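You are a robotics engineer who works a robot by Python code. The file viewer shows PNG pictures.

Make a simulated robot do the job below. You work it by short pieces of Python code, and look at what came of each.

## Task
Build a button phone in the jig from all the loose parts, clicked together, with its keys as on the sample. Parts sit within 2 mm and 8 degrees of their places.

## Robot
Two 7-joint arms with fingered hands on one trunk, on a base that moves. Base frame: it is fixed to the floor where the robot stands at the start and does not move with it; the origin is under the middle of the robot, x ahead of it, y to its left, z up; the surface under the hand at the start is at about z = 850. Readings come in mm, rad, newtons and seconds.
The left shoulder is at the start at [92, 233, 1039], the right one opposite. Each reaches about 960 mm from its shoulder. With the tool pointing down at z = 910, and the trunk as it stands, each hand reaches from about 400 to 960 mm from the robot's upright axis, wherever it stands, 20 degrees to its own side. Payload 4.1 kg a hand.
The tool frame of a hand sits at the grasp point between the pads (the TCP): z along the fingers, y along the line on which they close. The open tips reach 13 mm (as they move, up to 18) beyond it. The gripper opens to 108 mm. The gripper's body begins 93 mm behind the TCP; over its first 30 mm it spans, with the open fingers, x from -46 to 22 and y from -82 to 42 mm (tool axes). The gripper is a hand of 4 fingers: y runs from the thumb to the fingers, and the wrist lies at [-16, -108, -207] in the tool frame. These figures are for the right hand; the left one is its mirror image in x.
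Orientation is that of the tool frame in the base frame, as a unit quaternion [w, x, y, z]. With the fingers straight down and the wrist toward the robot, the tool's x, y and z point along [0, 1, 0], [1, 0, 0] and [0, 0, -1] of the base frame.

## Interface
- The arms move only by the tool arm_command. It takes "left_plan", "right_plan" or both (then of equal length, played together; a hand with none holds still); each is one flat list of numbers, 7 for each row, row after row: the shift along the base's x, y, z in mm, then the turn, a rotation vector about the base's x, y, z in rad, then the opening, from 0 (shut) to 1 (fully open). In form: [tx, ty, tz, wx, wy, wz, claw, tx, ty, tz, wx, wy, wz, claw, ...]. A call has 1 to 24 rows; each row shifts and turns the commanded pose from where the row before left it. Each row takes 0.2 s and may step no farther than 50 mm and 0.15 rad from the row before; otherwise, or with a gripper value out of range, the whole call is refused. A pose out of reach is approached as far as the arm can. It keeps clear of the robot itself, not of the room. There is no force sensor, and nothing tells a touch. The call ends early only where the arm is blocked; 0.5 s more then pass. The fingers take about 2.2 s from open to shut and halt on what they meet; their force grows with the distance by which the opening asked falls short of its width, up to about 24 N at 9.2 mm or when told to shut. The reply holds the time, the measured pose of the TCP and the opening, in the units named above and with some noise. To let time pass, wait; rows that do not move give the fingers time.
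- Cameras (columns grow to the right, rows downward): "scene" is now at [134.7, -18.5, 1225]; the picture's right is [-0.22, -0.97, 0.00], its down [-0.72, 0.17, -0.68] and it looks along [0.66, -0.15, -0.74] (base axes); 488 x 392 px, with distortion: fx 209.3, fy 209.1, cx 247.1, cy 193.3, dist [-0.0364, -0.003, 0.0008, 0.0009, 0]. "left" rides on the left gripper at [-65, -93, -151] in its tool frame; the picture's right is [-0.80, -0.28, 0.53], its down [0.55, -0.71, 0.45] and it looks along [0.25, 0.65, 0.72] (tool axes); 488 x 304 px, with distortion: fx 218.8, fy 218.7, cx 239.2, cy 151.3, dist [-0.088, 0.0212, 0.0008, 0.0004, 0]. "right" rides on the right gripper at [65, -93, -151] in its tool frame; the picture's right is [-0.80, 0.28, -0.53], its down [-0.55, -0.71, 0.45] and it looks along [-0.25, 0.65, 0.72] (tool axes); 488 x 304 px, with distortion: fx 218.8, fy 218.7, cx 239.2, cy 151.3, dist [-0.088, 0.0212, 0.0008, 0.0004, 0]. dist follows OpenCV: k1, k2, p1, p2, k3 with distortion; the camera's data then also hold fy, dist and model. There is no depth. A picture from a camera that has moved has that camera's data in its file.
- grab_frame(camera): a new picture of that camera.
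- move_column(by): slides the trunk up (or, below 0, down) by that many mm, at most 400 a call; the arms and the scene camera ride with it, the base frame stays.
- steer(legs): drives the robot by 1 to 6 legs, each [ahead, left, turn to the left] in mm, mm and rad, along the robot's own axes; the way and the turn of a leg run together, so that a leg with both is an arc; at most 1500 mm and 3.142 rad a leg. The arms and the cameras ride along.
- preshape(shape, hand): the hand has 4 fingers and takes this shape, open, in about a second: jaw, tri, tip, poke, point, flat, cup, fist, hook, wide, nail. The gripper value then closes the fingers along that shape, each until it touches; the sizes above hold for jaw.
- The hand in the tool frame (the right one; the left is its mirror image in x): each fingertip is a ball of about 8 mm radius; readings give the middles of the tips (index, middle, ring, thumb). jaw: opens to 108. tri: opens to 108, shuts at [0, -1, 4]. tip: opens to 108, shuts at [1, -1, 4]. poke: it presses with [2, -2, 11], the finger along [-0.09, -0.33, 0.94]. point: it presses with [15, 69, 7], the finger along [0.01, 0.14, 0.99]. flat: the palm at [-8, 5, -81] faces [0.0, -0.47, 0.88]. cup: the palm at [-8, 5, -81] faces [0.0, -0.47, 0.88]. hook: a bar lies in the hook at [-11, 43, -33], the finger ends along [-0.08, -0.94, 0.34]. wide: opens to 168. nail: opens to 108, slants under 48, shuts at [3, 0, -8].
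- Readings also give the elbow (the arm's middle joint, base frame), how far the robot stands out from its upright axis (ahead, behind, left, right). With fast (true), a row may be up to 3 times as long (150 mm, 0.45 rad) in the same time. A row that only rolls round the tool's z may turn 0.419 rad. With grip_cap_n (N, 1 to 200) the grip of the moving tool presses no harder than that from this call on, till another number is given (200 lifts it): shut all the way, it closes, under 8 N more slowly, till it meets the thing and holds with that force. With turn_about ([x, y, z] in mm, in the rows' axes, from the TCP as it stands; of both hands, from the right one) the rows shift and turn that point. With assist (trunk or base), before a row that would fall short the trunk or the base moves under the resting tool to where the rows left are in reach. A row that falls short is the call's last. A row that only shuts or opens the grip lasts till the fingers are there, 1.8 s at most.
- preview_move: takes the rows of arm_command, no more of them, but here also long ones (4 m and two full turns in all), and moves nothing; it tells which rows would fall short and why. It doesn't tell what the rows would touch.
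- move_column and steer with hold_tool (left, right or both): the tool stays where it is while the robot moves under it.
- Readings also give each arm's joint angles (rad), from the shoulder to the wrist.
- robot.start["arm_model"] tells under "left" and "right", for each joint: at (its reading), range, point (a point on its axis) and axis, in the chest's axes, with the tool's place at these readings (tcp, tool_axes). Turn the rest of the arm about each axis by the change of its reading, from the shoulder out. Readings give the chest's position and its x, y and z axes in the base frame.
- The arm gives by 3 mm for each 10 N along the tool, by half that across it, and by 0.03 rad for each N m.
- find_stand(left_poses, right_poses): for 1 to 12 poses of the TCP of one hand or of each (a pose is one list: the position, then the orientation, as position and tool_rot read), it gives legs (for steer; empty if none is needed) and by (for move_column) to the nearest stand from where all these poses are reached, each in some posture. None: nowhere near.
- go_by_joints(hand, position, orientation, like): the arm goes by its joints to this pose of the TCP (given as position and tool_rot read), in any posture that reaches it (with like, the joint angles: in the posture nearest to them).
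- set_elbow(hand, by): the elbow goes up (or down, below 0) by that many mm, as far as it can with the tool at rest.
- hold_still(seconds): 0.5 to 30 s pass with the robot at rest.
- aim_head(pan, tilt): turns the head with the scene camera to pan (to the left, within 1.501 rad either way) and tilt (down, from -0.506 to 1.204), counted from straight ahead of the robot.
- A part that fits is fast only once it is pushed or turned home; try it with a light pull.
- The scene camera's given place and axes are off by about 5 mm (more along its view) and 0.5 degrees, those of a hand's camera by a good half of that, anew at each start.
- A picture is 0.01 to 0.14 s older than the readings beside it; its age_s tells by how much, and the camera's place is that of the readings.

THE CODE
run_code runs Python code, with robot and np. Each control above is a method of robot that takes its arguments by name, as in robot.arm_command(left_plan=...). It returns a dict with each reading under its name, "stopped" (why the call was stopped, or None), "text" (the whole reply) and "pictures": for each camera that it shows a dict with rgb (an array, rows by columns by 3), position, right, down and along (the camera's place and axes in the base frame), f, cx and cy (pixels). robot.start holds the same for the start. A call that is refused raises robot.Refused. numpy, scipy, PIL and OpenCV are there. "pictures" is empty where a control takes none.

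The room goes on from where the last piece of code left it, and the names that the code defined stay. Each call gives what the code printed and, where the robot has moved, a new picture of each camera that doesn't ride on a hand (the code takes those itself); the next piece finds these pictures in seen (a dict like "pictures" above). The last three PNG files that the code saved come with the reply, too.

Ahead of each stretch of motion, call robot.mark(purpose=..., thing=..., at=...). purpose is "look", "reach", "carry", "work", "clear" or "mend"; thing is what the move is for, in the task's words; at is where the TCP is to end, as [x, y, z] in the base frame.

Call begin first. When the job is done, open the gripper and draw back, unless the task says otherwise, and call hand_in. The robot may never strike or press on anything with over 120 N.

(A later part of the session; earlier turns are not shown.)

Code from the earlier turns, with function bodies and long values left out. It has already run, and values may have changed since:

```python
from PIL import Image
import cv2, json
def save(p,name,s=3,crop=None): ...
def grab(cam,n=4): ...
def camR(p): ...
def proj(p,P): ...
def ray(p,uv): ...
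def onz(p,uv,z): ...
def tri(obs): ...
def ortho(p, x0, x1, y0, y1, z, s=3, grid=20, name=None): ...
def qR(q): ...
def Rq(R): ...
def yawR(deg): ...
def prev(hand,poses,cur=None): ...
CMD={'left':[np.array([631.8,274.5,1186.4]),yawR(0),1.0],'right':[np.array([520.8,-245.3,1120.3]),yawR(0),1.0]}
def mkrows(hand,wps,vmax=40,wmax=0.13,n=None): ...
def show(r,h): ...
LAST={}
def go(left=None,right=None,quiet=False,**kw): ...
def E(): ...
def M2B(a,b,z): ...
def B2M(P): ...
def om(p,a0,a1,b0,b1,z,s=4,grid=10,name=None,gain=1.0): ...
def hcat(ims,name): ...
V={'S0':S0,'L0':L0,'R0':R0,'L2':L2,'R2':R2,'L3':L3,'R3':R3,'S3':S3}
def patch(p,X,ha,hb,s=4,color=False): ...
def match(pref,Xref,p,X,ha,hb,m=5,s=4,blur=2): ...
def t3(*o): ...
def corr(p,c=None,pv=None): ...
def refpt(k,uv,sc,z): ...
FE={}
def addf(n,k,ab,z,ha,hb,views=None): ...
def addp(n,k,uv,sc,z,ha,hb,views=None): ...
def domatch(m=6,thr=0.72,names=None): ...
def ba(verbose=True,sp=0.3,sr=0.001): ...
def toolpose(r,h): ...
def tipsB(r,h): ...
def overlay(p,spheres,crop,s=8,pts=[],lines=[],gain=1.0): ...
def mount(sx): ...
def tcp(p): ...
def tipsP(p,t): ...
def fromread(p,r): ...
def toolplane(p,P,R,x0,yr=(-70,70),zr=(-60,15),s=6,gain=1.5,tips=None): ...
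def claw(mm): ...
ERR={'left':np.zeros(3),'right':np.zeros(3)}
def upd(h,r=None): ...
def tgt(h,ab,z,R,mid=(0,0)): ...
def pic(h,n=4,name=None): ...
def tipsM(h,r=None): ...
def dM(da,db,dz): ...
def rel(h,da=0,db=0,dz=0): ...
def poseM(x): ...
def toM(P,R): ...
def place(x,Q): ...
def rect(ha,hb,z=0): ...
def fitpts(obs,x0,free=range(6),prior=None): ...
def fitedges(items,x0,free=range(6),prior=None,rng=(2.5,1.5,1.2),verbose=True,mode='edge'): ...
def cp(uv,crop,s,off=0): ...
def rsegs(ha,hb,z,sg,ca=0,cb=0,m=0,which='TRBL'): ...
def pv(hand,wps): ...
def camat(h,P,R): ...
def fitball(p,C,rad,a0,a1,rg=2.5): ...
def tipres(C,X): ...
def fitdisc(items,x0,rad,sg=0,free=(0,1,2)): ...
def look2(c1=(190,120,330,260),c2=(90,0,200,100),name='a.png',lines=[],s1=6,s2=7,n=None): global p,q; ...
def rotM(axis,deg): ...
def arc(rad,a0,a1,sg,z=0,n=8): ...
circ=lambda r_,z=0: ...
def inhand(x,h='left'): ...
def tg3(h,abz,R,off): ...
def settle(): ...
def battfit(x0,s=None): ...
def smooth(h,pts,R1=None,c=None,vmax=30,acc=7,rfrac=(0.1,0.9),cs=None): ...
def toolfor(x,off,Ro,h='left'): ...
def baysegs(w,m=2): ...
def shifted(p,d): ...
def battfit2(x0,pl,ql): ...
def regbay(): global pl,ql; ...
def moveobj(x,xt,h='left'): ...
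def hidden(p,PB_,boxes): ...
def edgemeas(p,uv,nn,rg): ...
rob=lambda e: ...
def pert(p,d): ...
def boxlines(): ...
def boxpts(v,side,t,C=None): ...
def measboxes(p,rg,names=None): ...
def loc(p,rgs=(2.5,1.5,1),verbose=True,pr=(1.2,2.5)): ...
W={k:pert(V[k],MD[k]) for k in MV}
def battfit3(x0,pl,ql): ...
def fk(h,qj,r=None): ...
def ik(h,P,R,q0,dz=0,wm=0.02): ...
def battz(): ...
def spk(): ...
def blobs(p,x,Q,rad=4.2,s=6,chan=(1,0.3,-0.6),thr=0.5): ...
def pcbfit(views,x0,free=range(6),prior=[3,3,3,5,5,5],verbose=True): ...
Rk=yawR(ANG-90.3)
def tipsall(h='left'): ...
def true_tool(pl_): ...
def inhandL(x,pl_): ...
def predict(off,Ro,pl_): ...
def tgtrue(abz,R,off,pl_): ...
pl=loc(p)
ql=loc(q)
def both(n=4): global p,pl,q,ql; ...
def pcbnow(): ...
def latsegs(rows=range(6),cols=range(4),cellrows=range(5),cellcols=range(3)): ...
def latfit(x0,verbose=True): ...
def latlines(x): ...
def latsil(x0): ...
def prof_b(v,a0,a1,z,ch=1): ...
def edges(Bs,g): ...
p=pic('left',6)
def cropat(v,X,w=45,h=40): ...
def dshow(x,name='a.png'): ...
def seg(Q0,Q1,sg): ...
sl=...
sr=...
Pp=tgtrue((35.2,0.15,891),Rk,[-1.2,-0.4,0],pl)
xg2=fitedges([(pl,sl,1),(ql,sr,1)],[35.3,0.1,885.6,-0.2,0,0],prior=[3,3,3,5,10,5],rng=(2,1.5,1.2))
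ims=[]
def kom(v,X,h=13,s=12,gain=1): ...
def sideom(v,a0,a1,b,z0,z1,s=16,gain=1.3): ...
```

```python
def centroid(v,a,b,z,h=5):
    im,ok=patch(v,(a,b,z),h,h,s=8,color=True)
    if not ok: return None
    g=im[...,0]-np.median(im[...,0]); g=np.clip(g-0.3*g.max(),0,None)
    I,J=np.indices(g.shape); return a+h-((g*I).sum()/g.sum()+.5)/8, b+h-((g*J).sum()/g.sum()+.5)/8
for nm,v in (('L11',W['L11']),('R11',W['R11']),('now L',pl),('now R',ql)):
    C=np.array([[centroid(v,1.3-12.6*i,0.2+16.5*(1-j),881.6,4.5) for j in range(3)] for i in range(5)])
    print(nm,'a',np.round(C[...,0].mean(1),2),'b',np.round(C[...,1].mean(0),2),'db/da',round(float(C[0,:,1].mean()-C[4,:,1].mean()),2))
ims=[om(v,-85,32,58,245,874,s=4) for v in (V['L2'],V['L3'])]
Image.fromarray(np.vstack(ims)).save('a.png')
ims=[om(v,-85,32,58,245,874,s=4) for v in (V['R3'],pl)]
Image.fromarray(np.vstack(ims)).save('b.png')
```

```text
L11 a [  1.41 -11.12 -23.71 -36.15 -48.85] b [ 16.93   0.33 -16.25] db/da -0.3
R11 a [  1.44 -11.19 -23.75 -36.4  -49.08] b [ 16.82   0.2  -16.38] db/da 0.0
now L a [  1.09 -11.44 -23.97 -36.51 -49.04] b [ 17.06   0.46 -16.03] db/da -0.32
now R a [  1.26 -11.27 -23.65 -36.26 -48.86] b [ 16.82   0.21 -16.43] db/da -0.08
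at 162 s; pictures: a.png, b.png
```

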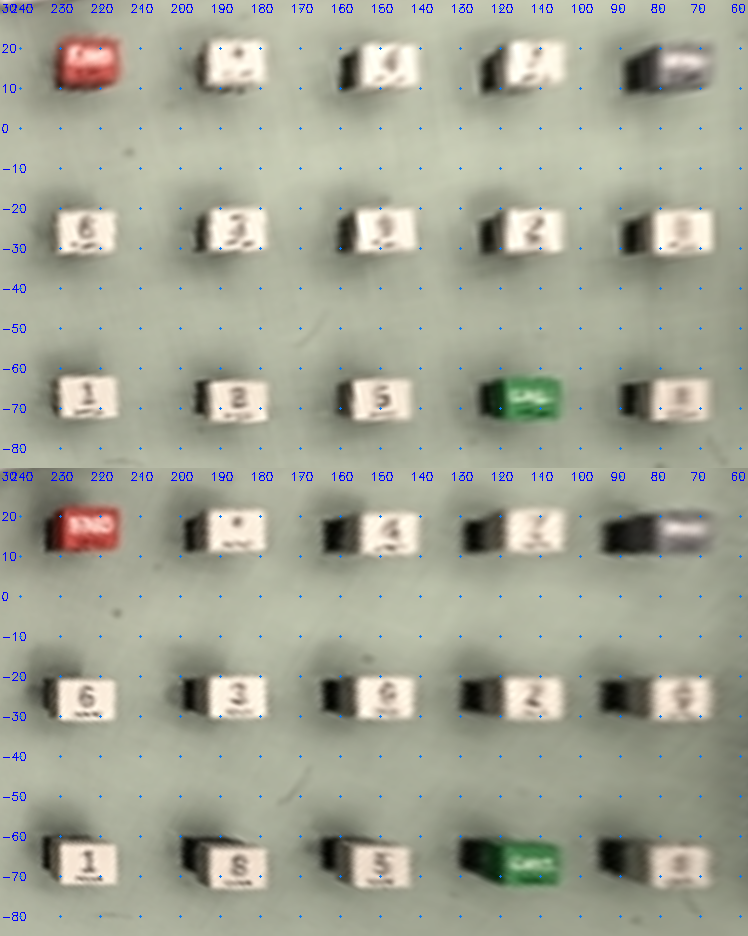

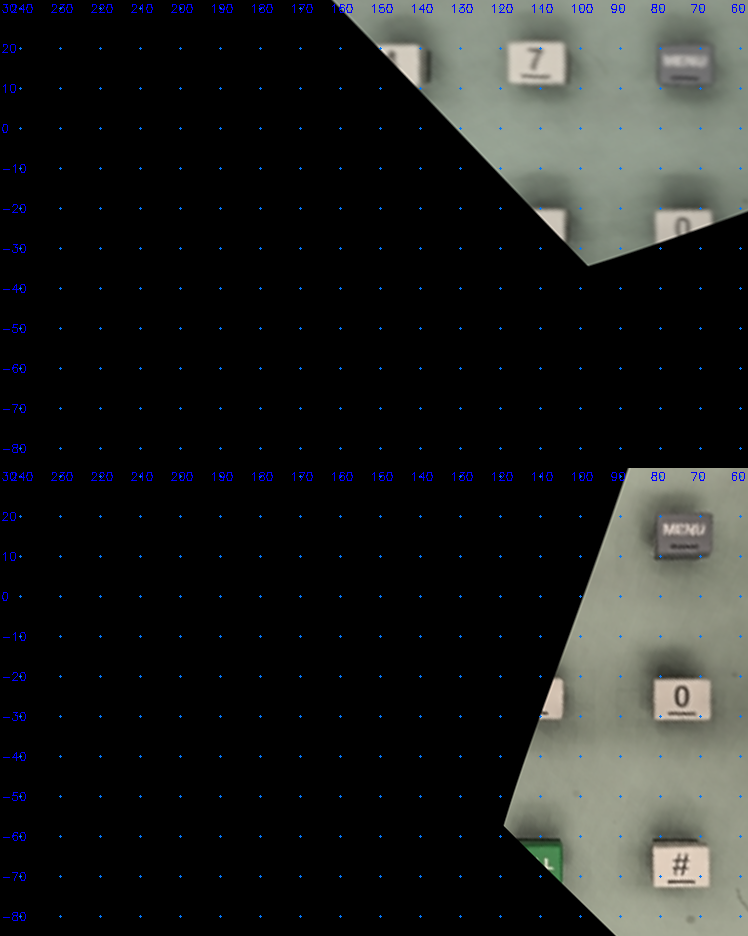

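```python
LAY=[['CALL','MENU','END'],['1','2','3'],['4','5','6'],['7','8','9'],['*','0','#']]
SRC=[['MENU','7','4','*','END'],['0','2','9','3','6'],['#','CALL','5','8','1']]
CELL={LAY[i][j]:np.array([1.3-12.56*i+0.05*(1-j),0.2+0.04*i+16.57*(1-j)]) for i in range(5) for j in range(3)}
KP={SRC[i][j]:np.array([15.7-41.7*i+0.13*j,74.15+0.2*i+37.2*j]) for i in range(3) for j in range(5)}
KZ=873.9; MID=[-2.0,-0.2,0]
go(left=[(rel('left',0,0,-1.5),None,None,1.5)])
ERR['left']=np.array([-1.3,0.,1.0])
def keyhover(n,z=883):
    Ph=tg3('left',(*KP[n],z),Rk,MID); P0=CMD['left'][0]
    robot.mark(purpose='reach',thing='key '+n,at=M2B(KP[n][0]+2,KP[n][1],871).tolist())
    u=(Ph-P0)*[1,1,0];u/=np.linalg.norm(u)
    go(left=smooth('left',[np.r_[P0[:2],903],np.r_[Ph[:2]-u[:2]*12,900],Ph],Rk,16/108,vmax=45,acc=9,cs=0.08))
keyhover('END')
p=pic('left',6);q=pic('right',6);ql=loc(q)
xg=fitedges([(ql,rsegs(15.6,19.5,0,1,m=2),1)],[35.2,0.15,885,-0.2,0,0],free=[0,2,3],prior=[3,3,3,5,10,5],rng=(2,1.5,1.2))
xk=np.array([*KP['END'],KZ,-0.2,0,0])
T=tipsall()
hcat([overlay(p,[(T[0],6.5),(T[3],6.5)],cropat(p,xk,35,40),9,lines=[place(xk,rect(5,7))]),overlay(ql,[],cropat(ql,xg),7,lines=[place(xg,rect(15.6,19.5))],gain=1.4)],'a.png')
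save(p,'l.png',2)
```

```text
left t 162.8 pos [467.6, -96.4, 884.0] err [-1.6 -1.4  4.2] rot err [0.002 0.002 0.003] open 18.8 tips [-1.7, 15.4, -8.4] [-0.5, -18.3, -9.0] stopped None
left t 165.4 pos [515.2, 122.8, 882.9] err [-2.6  0.2  0.9] rot err [0.003 0.004 0.003] open 16.3 tips [-2.3, 16.1, -6.0] [-1.3, -17.4, -9.6] stopped None
right loc [0.9, 0.5, 1.7, 1.0, 0.0, -1.1] n 156 med 0.1 shift at jig [1.71 2.4 ]
edge fit [3.5400e+01 1.5000e-01 8.8491e+02 3.7000e-01 0.0000e+00 0.0000e+00] n [66] med px [0.2]
at 165 s; pictures: scene, a.png, l.png
```

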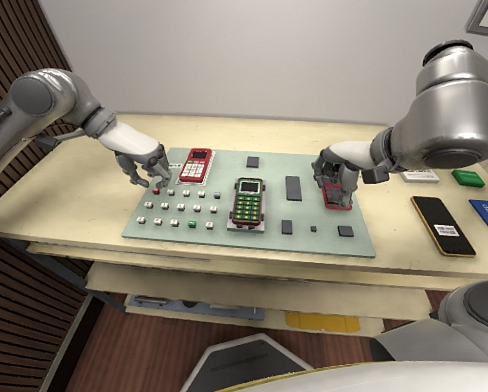

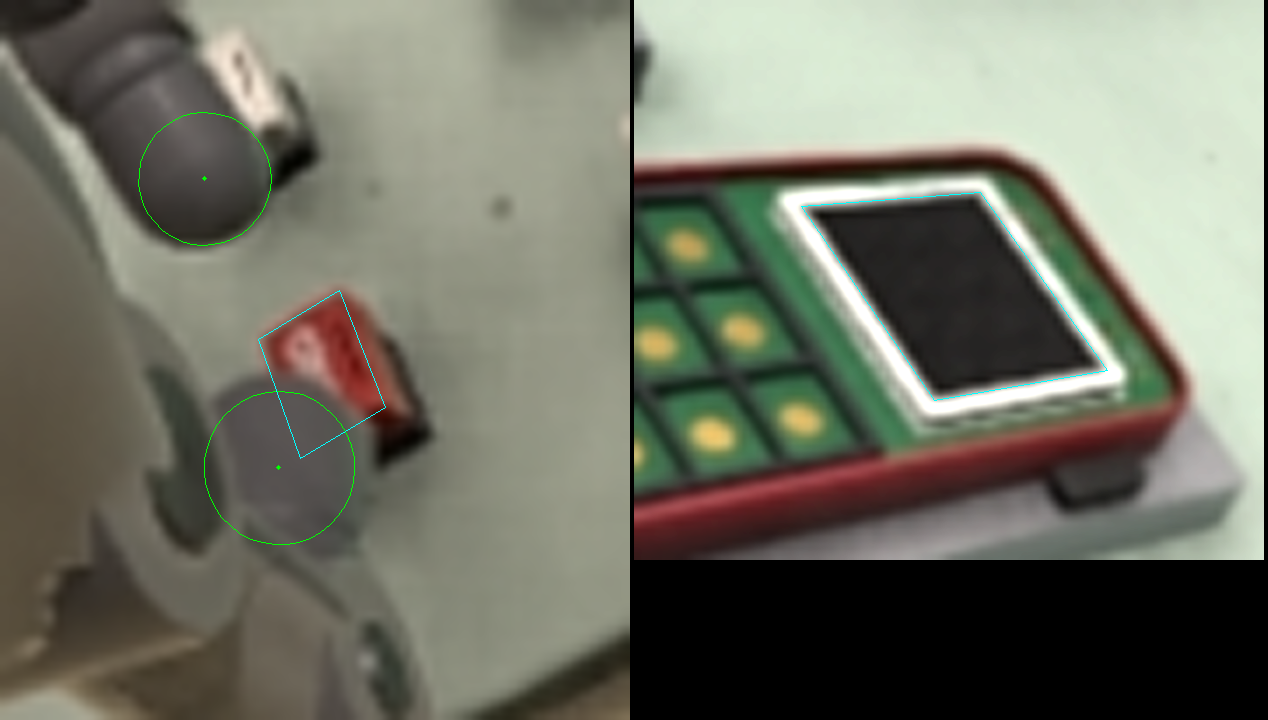

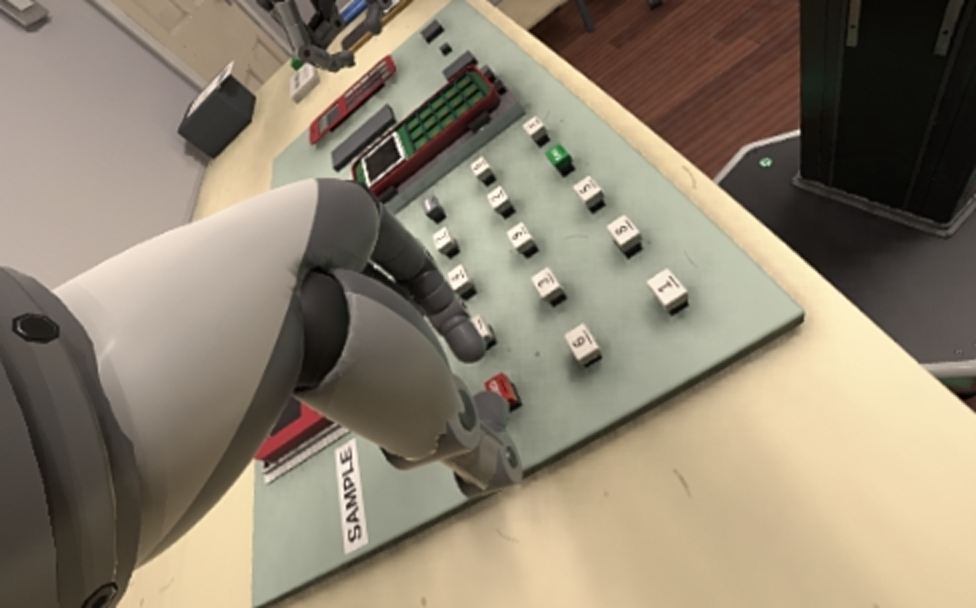

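```python
LEFT=set(KP)
def keyloc(p,n,verbose=True):
    "pose of key n's top in the raw picture, from it and the keys near it"
    segs=[]
    for k in LEFT:
        d=KP[k]-KP[n]
        if k==n or k in('END','CALL','MENU'): continue
        if d[0]>-20 or d[1]>50 or np.linalg.norm(d)>100: continue
        segs+=rsegs(5,7,0,-1,ca=d[0],cb=d[1],m=1)
    x0=np.array([*KP[n],KZ,-0.2,0,0])
    sg=0 if n in('END','CALL','MENU') else -1
    own=[([5,-1,0],[5,-6,0],sg),([4,-7,0],[-4,-7,0],sg),([-5,-6,0],[-5,3,0],sg)]
    x1=fitedges([(p,own,1)],x0,free=[0,1],prior=[2,2,1,1,1,1],rng=(1.8,1.2),verbose=verbose)
    x2=fitedges([(p,segs,1)],x0,free=[0,1,2],prior=[2,2,.7,1,1,1],rng=(1.8,1.2),verbose=verbose) if segs else None
    return x1,x2
x1,x2=keyloc(p,'END')
hcat([overlay(p,[],[225,60,360,215],6,lines=[place(x2,np.array(rect(5,7))+[*(KP[k]-KP['END']),0]) for k in LEFT])],'a.png')
print(B2M(LAST['r']['left_position']),tipsM('left'))
```

```text
edge fit [ 1.5810e+01  2.2291e+02  8.7390e+02 -2.0000e-01  0.0000e+00  0.0000e+00] n [12] med px [0.1]
edge fit [ 1.5680e+01  2.2257e+02  8.7343e+02 -2.0000e-01  0.0000e+00  0.0000e+00] n [118] med px [0.29]
[ 16.91211685 222.53940625 882.9       ] [[ 14.6 206.4 888.9]
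 [ 15.7 239.9 892.5]]
at 165 s; pictures: a.png
```

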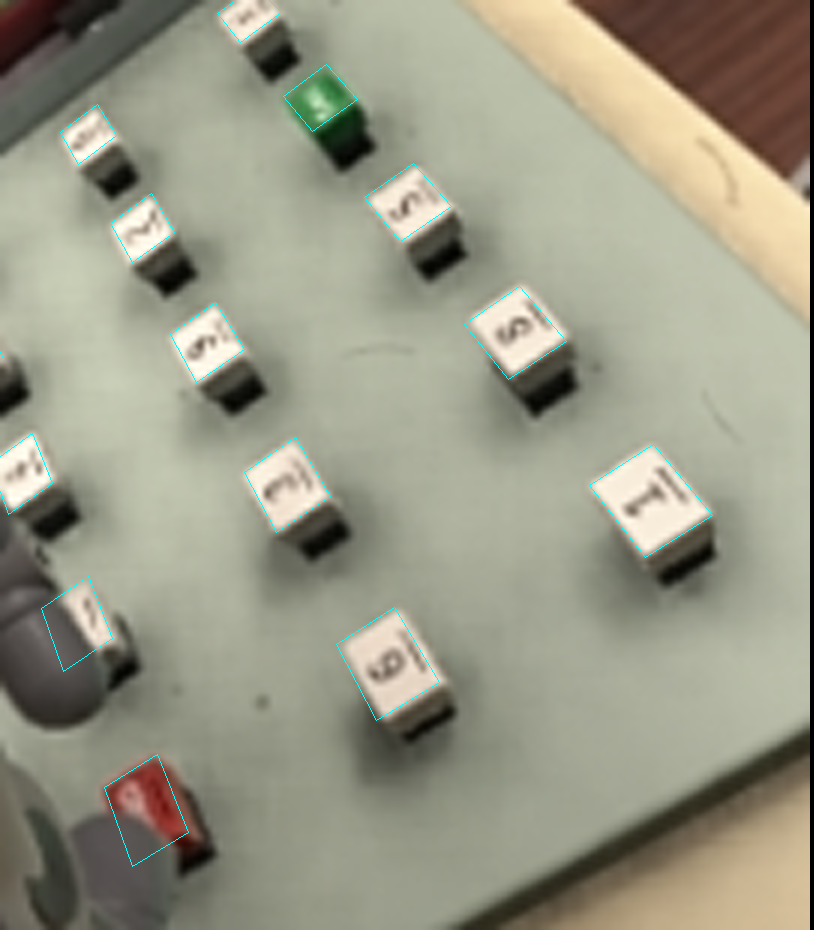

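```python
go(left=[(rel('left',0.5,-0.2,-8),None,None,8),(rel('left',0.5,-0.2,-12.5),None,None,2.5)])
p0=pic('left',4);T0=tipsall()
go(left=[(None,None,0),(None,None,0),(None,None,0)],grip_cap_n=5)
p=pic('left',6);T=tipsall()
print(B2M(LAST['r']['left_position']),tipsM('left'))
xk=np.array([15.75,222.8,873.7,-0.2,0,0])
hcat([overlay(v,[(t[0],6.5),(t[3],6.5)],[205,155,275,235],9,lines=[place(xk,rect(5,7))],gain=1.3) for v,t in((p0,T0),(p,T))],'a.png')
```

```text
left t 166.4 pos [516.4, 123.6, 871.5] err [-1.8  1.3  2. ] rot err [0.005 0.003 0.003] open 16.3 tips [-2.3, 16.1, -6.0] [-1.3, -17.4, -9.6] stopped None
left t 168.1 pos [516.2, 123.6, 871.9] err [-2.   1.3  2.4] rot err [0.005 0.003 0.003] open 5.1 tips [-3.1, 12.3, -7.0] [-1.7, -11.3, -8.2] stopped None
[ 17.62526917 223.60308561 871.9       ] [[ 14.5 211.3 878.9]
 [ 16.  234.9 880.1]]
at 168 s; pictures: scene, a.png
```

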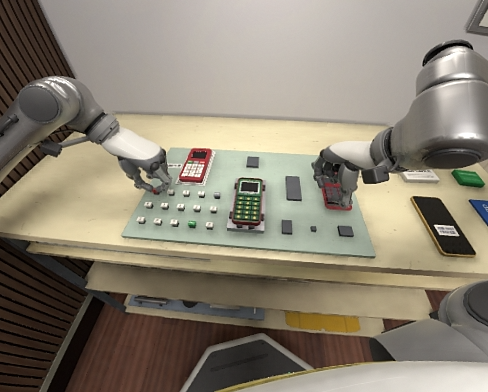

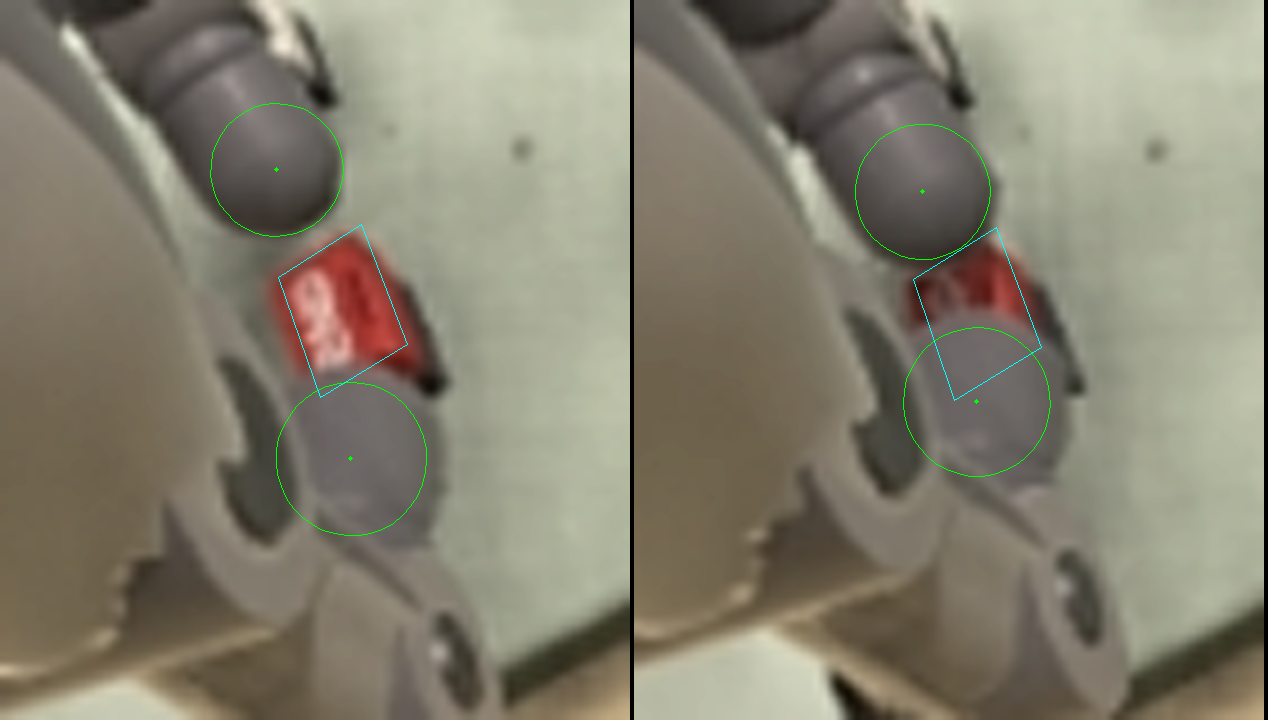

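```python
robot.mark(purpose='carry',thing='key END',at=M2B(CELL['END'][0]+2,CELL['END'][1],886).tolist())
go(left=[(rel('left',0,0,4),None,None,4),(rel('left',0,0,12),None,None,8)])
p=pic('left',6);T=tipsall()
print(B2M(LAST['r']['left_position']),tipsM('left'))
xk=np.array([15.75,222.8,873.7+LAST['r']['left_position'][2]-871.9,-0.2,0,0])
hcat([overlay(v,[(t[0],6.5),(t[3],6.5)],[205,155,275,235],9,lines=[place(xk,rect(5,7))],gain=1.3) for v,t in((p,T),)],'a.png')
```

```text
left t 169.0 pos [515.4, 123.2, 884.6] err [-2.8  0.9  3.1] rot err [0.005 0.003 0.003] open 5.1 tips [-3.1, 12.3, -7.0] [-1.7, -11.3, -8.2] stopped None
[ 16.98257792 222.98103419 884.6       ] [[ 13.9 210.7 891.6]
 [ 15.3 234.3 892.8]]
at 169 s; pictures: scene, a.png
```

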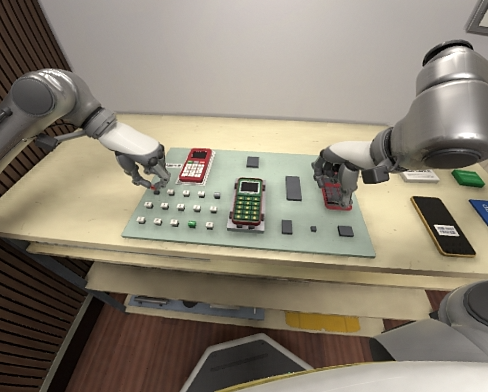

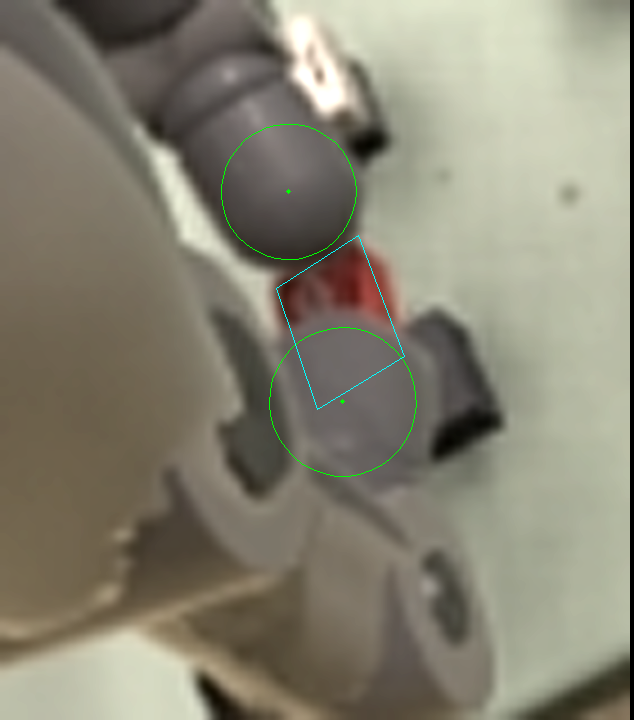

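```python
def carrykey(n,z=893):
    Ph=tg3('left',(*CELL[n],z),Rk,MID); P0=CMD['left'][0]
    u=(Ph-P0)*[1,1,0];u/=np.linalg.norm(u)
    go(left=smooth('left',[np.r_[P0[:2]+u[:2]*6,903],np.r_[Ph[:2]-u[:2]*8,903],Ph],Rk,None,vmax=36,acc=7))
carrykey('END')
LEFT.discard('END')
both(8)
def kbox(x,h=6.3):
    t=place(x,rect(5,7));b=place(x,rect(5,7,-h))
    return [t,b[2:4],b[1:3],np.array([t[2],b[2]]),np.array([t[3],b[3]]),np.array([t[1],b[1]])]
def kshow(x,name='a.png',s=13,gl=1.3,gr=1.6,extra=[]):
    hcat([overlay(v,[],cropat(v,x,24,24),s,lines=(kbox(x) if x is not None else [])+extra,gain=g) for v,g in((pl,gl),(ql,gr))],name)
xk=predict(np.array([-1.5,0.3,-1.8]),Rk.inv()*poseM([0,0,0,-0.2,0,0])[1],pl)
print(np.round(xk,1),B2M(true_tool(pl)[0]))
kshow(xk)
hcat([overlay(v,[],cropat(v,xk,24,24),13,gain=g) for v,g in((pl,1.5),(ql,1.8))],'b.png')
```

```text
left t 171.9 pos [429.3, -102.7, 894.2] err [-2.3 -1.6  2.2] rot err [ 0.002 -0.002  0.001] open 5.1 tips [-3.1, 12.3, -7.0] [-1.7, -11.3, -8.2] stopped None
[ 1.300e+00 -1.790e+01  8.949e+02 -0.000e+00 -0.000e+00  2.000e-01] [  2.83276105 -17.5857018  893.06582048]
at 172 s; pictures: scene, a.png, b.png
```

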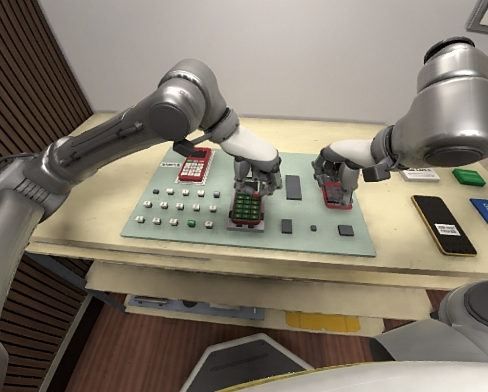

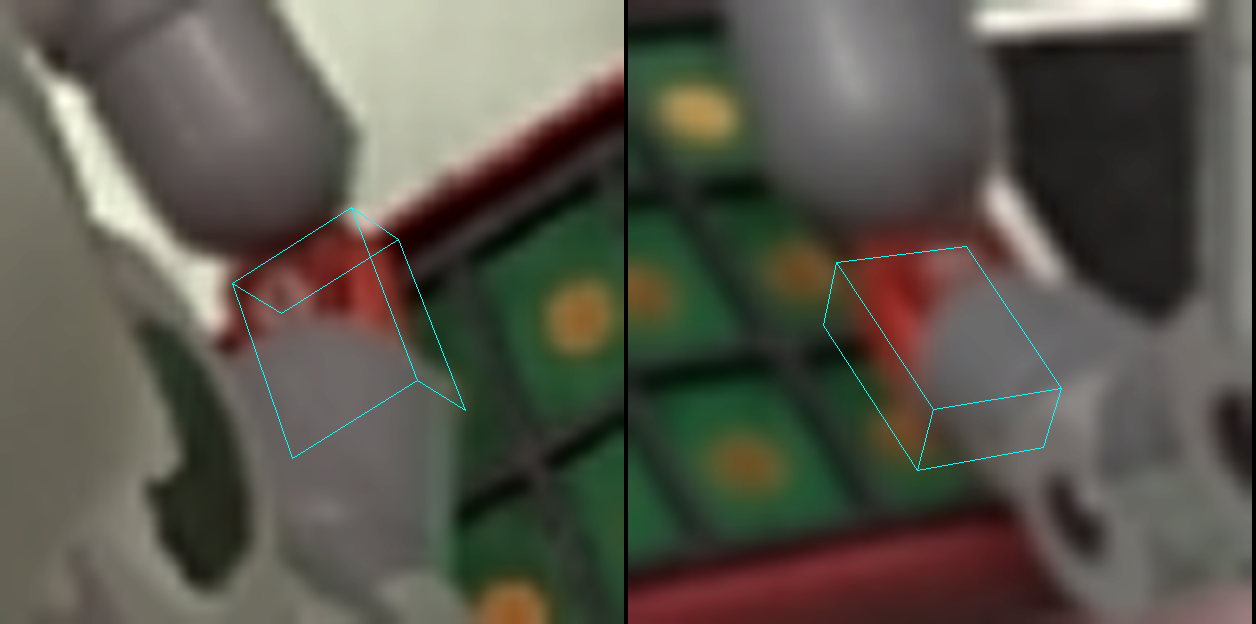

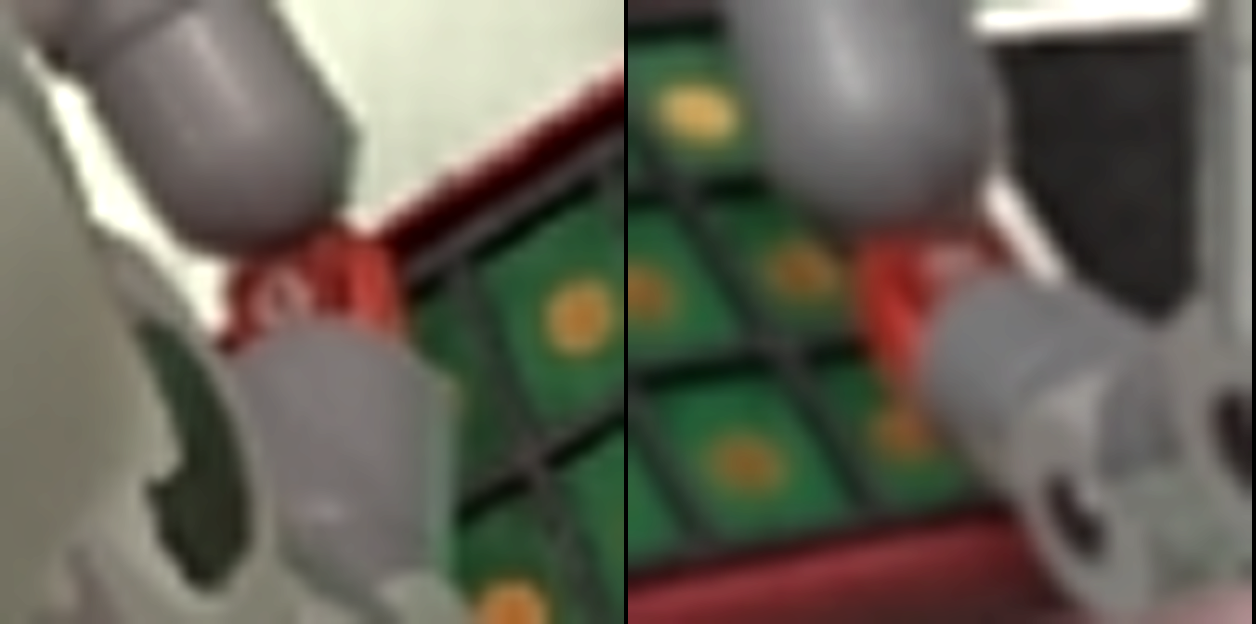

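```python
KH=6.0
def kbox(x,h=None):
    h=KH
    t=place(x,rect(5,7));b=place(x,rect(5,7,-h))
    return [t,b[2:4],np.array([t[2],b[2]]),np.array([t[3],b[3]])]
def kfit(x0,free=(0,1,2,3,4),verbose=True,prior=[2,2,1.0,2,5,2],rng=(1.6,1.2,1.0)):
    h=KH
    sL=[([5,-2,0],[5,-6,0],0),([-5,-6,-h],[-5,-1,-h],0),([-5,-7,-1],[-5,-7,-h+.5],0),([-5,-6,0],[-5,-1,0],0),([4.5,-7,0],[-4.5,-7,0],0)]
    sR=[([-4,7,0],[4,7,0],0),([-5,-2,-h],[-5,6,-h],0),([-5,7,-h+.5],[-5,7,-.5],0),([5,6.5,0],[5,3.5,0],0)]
    return fitedges([(pl,sL,1),(ql,sR,1)],x0,free=free,prior=prior,rng=rng,verbose=verbose)
xk=kfit(np.array([2.6,-16.8,895.2,-0.2,0,0]))
kshow(xk,gl=1.5,gr=1.8)
print(inhandL(xk,pl)[0])
```

```text
edge fit [  3.31 -17.31 894.71  -3.05   4.14   0.  ] n [12, 11] med px [0.11, 0.19]
[ 0.4800472  -0.27651335 -1.64525011]
at 172 s; pictures: a.png
```

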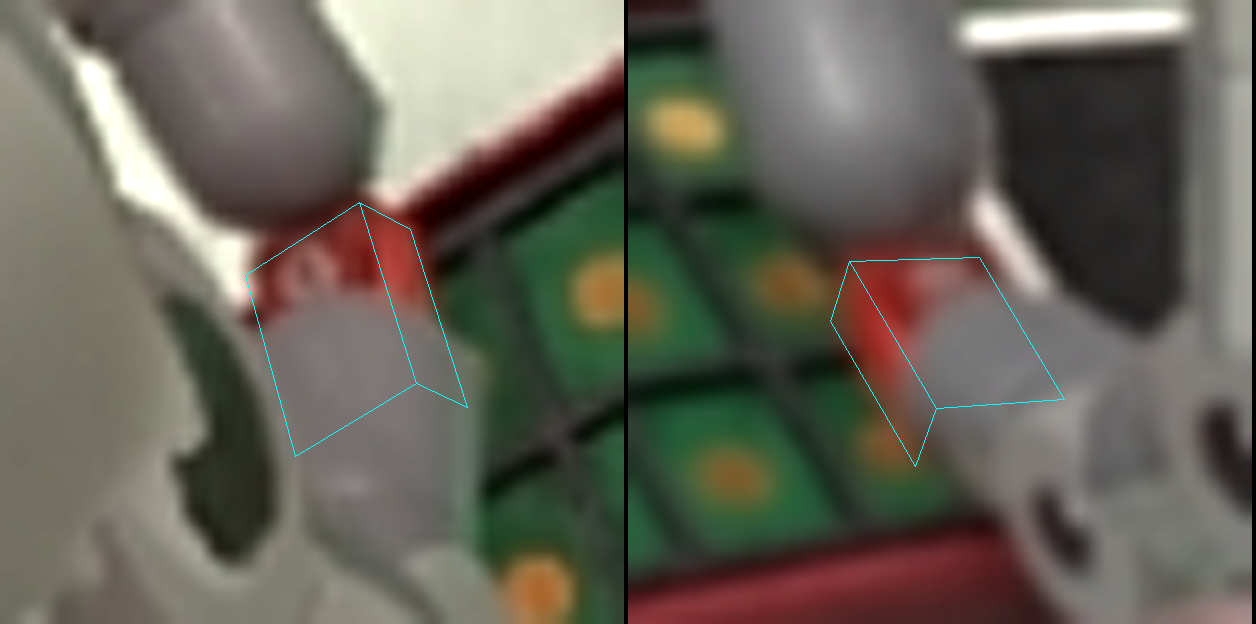

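```python
def kfit(x0,free=(0,1,2,3,4),verbose=True,prior=[2,2,1.0,1.5,5,2],rng=(1.4,1.1,0.9),hw=5):
    h=KH
    sL=[([5,-3,0],[5,-6,0],0),([-5,-6,-h],[-5,-1,-h],0),([-5,-7,-1],[-5,-7,-h+.5],0),([-3.4,-3.3,0],[-3.4,-0.5,0],'D'),([4.5,-7,0],[-4.5,-7,0],0)]
    sR=[([-4,7,0],[4,7,0],0),([-5,-2,-h],[-5,6,-h],0),([-5,7,-h+.5],[-5,7,-.5],0),([5,6.5,0],[5,3.5,0],0),([-3.4,3.3,0],[-3.4,0,0],'D')]
    return fitedges([(pl,sL,1),(ql,sR,1)],x0,free=free,prior=prior,rng=rng,verbose=verbose)
def kbox(x):
    t=place(x,rect(5,7));b=place(x,rect(5,7,-KH))
    return [t,b[2:4],np.array([t[2],b[2]]),np.array([t[3],b[3]]),place(x,[[-3.4,-3.5,0],[-3.4,3.5,0]])]
for g in ([2.2,-17,895.2,-0.2,-6,0],[2.0,-17.5,895.5,-0.2,-10,0]):
    xk=kfit(np.array(g))
def redv(v):
    w=dict(v);im=v['rgb'].astype(float);r=np.clip((im[...,0]-im[...,1])*2+60,0,255).astype(np.uint8);w['rgb']=np.dstack([r,r,r]);return w
hcat([overlay(v,[],cropat(v,xk,16,16),20,lines=kbox(xk),gain=g) for v,g in((pl,1.6),(ql,1.9))],'a.png')
hcat([overlay(redv(v),[],cropat(v,xk,16,16),20,lines=kbox(xk)) for v,g in((pl,1.6),(ql,1.9))],'b.png')
print(inhandL(xk,pl)[0],B2M(place(xk,[0,0,-KH])))
```

```text
edge fit [  2.86 -17.46 894.77  -2.63  -1.97   0.  ] n [13, 12] med px [0.15, 0.31]
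edge fit [  2.82 -17.52 894.76  -2.83  -3.77   0.  ] n [14, 13] med px [0.16, 0.27]
[-0.00863167 -0.07208422 -1.69812122] [[  3.21781033 -17.53754785 888.77712018]]
at 172 s; pictures: a.png, b.png
```

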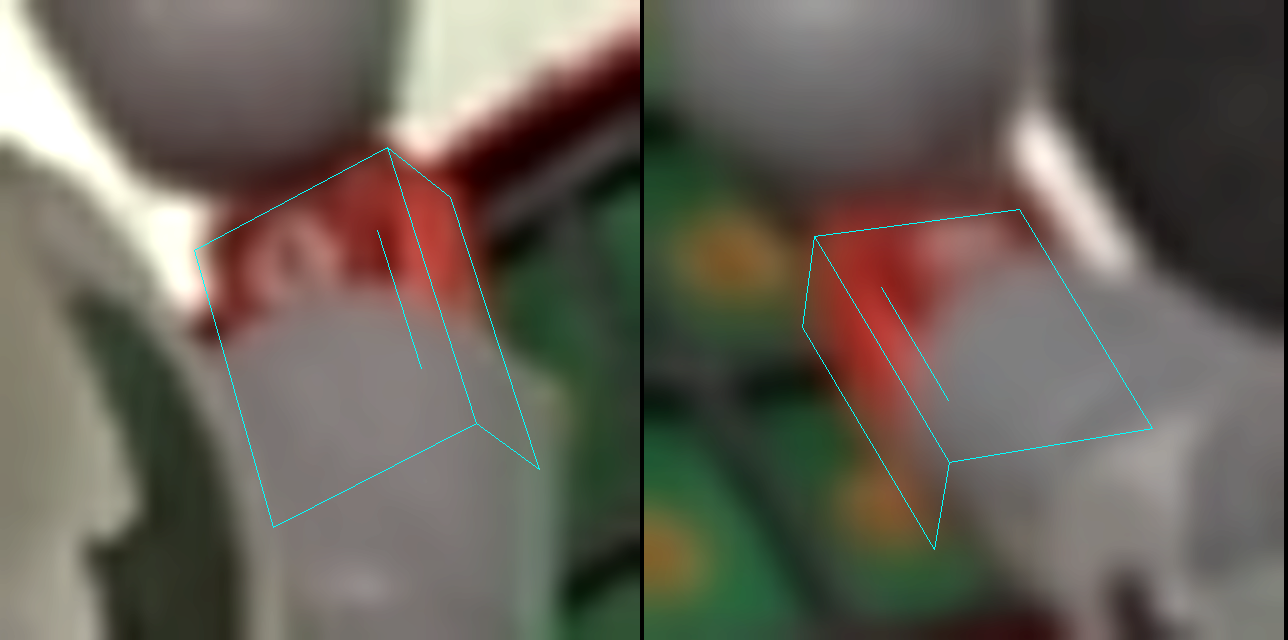

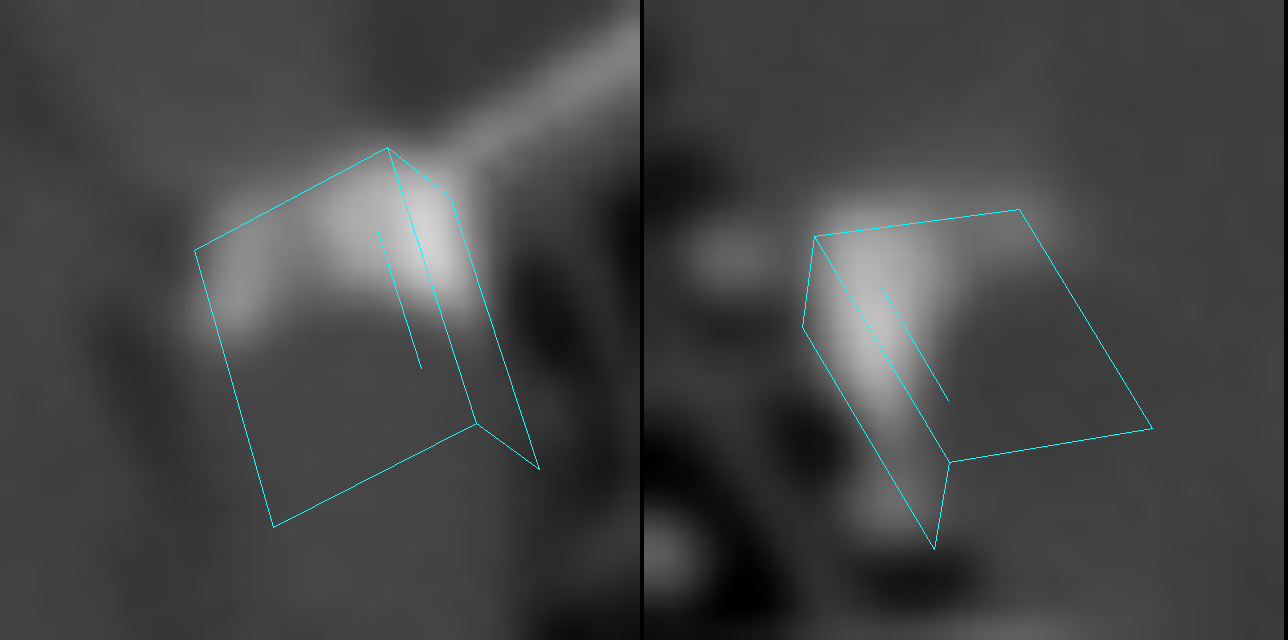

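```python
def kfitc(x0,chan,free=(0,1,2,4),prior=[2,2,1.0,1.5,4,2],rng=(2,1.4,1.2)):
    h=KH;a=dict(pl);b=dict(ql);a['chan']=chan;b['chan']=chan
    sL=[([5,-3,0],[5,-6,0],-1),([-5,-6,-h],[-5,-1,-h],-1),([4.5,-7,0],[-4.5,-7,0],-1)]
    sR=[([-4,7,0],[4,7,0],-1),([-5,-1,-h],[-5,5,-h],-1),([-5,7,-h+.5],[-5,7,-.5],-1),([5,6.5,0],[5,3.5,0],-1)]
    return fitedges([(a,sL,1),(b,sR,1)],x0,free=free,prior=prior,rng=rng)
xk=kfitc(np.array([2.6,-17.2,895.5,-0.5,-5,0]),[2,-2,0])
hcat([overlay(redv(v),[],cropat(v,xk,16,16),20,lines=kbox(xk)) for v,g in((pl,1.6),(ql,1.9))],'b.png')
hcat([overlay(v,[],cropat(v,xk,16,16),20,lines=kbox(xk),gain=g) for v,g in((pl,1.6),(ql,1.9))],'a.png')
print(inhandL(xk,pl)[0],B2M(place(xk,[0,0,-KH])),pl['d'],ql['d'])
for nm,v in (('now L',pl),('now R',ql)):
    C=np.array([[centroid(v,1.3-12.6*i,0.2+16.5*(1-j),881.6,4.5) for j in range(3)] for i in range(2,5)])
    print(nm,'a',np.round(C[...,0].mean(1),2),'b',np.round(C[...,1].mean(0),2))
```

```text
edge fit [ 2.2900e+00 -1.6870e+01  8.9572e+02 -5.0000e-01 -2.8900e+00  0.0000e+00] n [9, 8] med px [0.11, 0.13]
[-0.53961538 -0.72620361 -2.6505379 ] [[  2.59682121 -16.86775511 889.72569279]] [ 0.29328157  0.57423854 -1.02040612  0.72257562  1.06894566  1.21372115] [ 0.92498329  0.52099641  1.43468375 -0.21108718  0.2895758  -0.30708094]
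now L a [-23.97 -36.48 -49.14] b [ 17.08   0.48 -16.13]
now R a [-23.6  -36.3  -48.95] b [ 17.09   0.41 -16.18]
at 172 s; pictures: b.png, a.png
```

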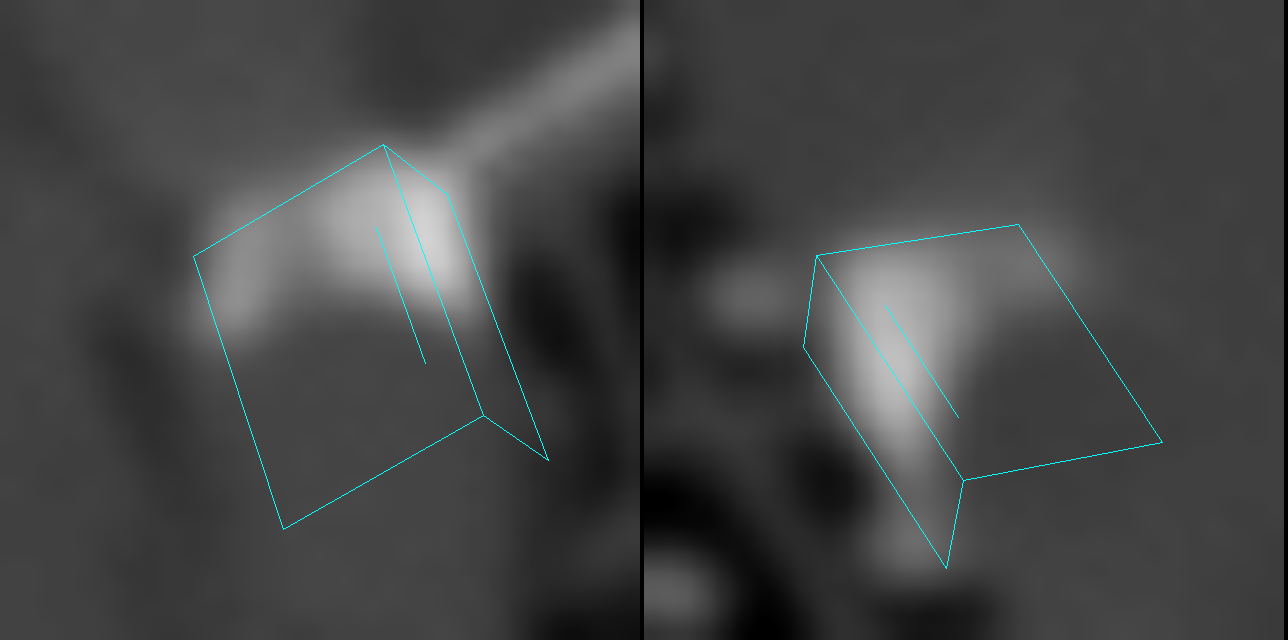

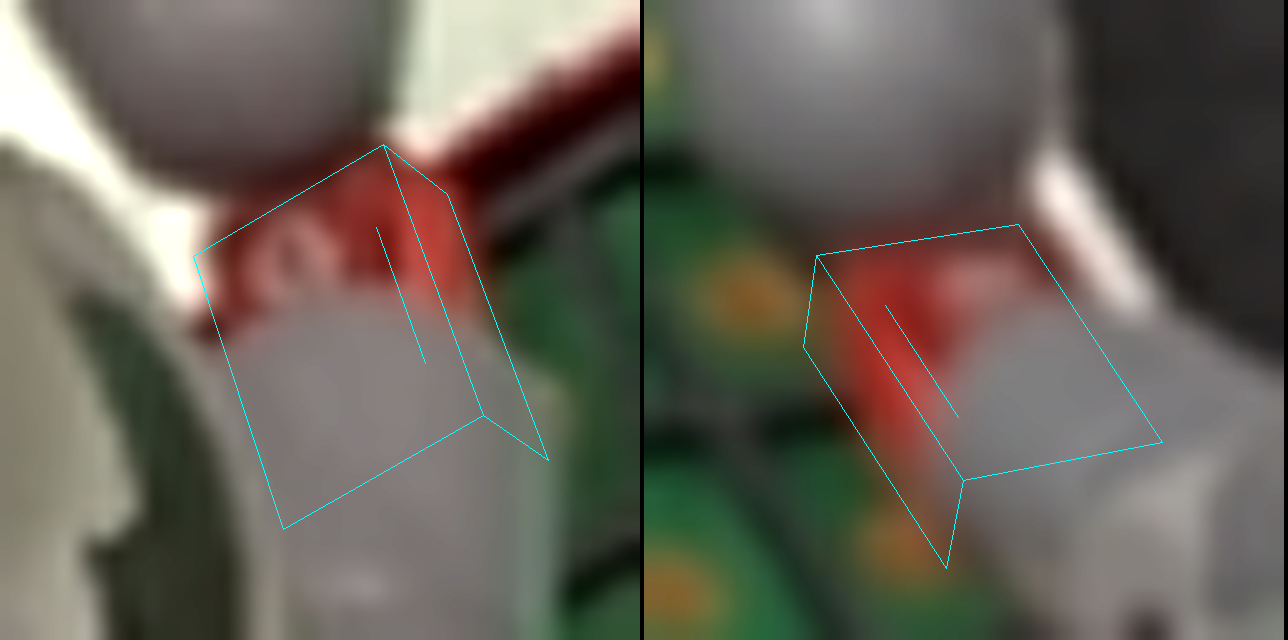

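```python
xk=np.array([2.4,-16.9,895.7,-0.8,-3,0]);offK,RoK=inhandL(xk,pl)
go(left=[(rel('left',-1.4,0.65,-5.0),None,None,2.5)])
both(8)
xk=predict(offK,RoK,pl);print(np.round(xk,2))
xk2=kfitc(xk,[2,-2,0])
def cellbox(n,z=883.8): return [place([*CELL[n],z,-0.2,0,0],rect(5.55,7.5))]
hcat([overlay(v,[],cropat(v,xk,18,18),18,lines=kbox(xk),gain=g) for v,g in((pl,1.6),(ql,1.9))],'a.png')
hcat([overlay(v,[],cropat(v,xk,18,18),18,lines=cellbox('END')+cellbox('3'),gain=g) for v,g in((pl,1.9),(ql,2.2))],'b.png')
```

```text
left t 173.0 pos [429.6, -101.0, 888.4] err [-0.8 -0.9  1.4] rot err [-0.    -0.002  0.001] open 5.5 tips [-3.1, 12.3, -7.0] [-1.7, -11.3, -8.2] stopped None
[ 8.8000e-01 -1.5960e+01  8.9051e+02 -7.7000e-01 -3.0200e+00 -6.0000e-02]
edge fit [ 7.8000e-01 -1.6400e+01  8.9097e+02 -7.7000e-01 -4.8200e+00 -6.0000e-02] n [11, 12] med px [0.32, 0.31]
at 173 s; pictures: scene, a.png, b.png
```

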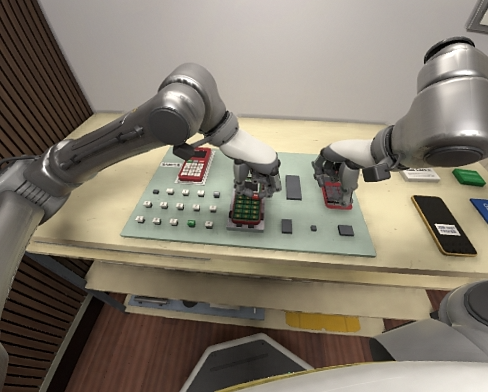

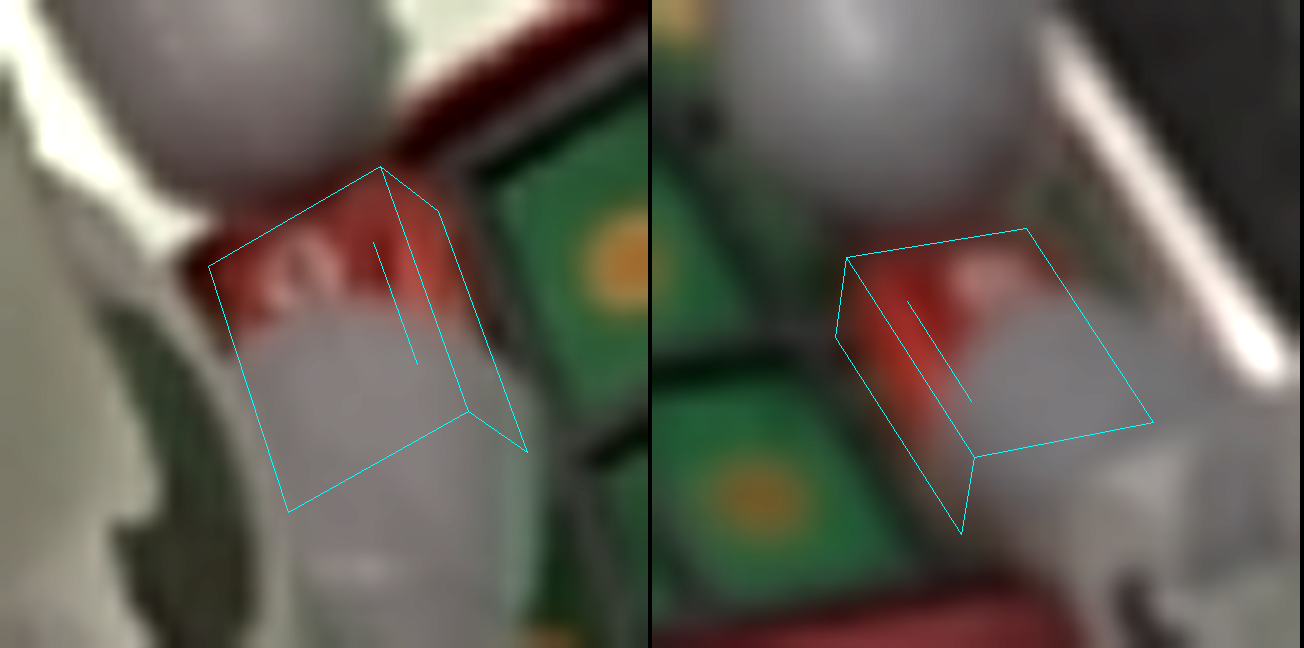

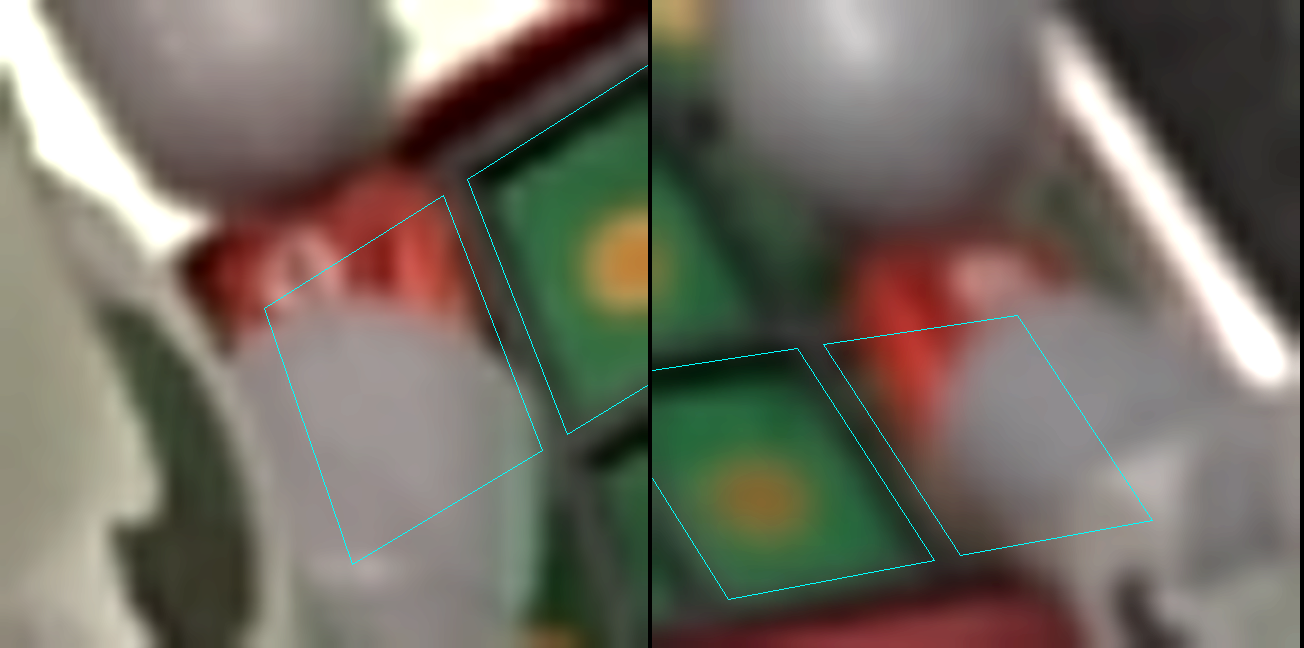

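```python
go(left=[(rel('left',0.2,0,-3.2),None,None,1.1)])
both(8)
xk=predict(offK,RoK,pl);print(np.round(xk,2))
xk2=kfitc(xk,[2,-2,0])
hcat([overlay(v,[],cropat(v,xk,18,18),18,lines=kbox(xk),gain=g) for v,g in((pl,1.6),(ql,1.9))],'a.png')
```

```text
left t 174.1 pos [429.1, -100.3, 886.8] err [-1.5 -0.1  3. ] rot err [0.    0.    0.005] open 6.3 tips [-3.1, 12.3, -7.0] [-1.7, -11.3, -8.2] stopped None
[ 1.1700e+00 -1.6140e+01  8.8871e+02 -7.2000e-01 -3.0000e+00 -6.0000e-02]
edge fit [ 1.1100e+00 -1.6130e+01  8.8953e+02 -7.2000e-01 -6.9800e+00 -6.0000e-02] n [10, 11] med px [0.48, 0.18]
at 174 s; pictures: scene, a.png
```

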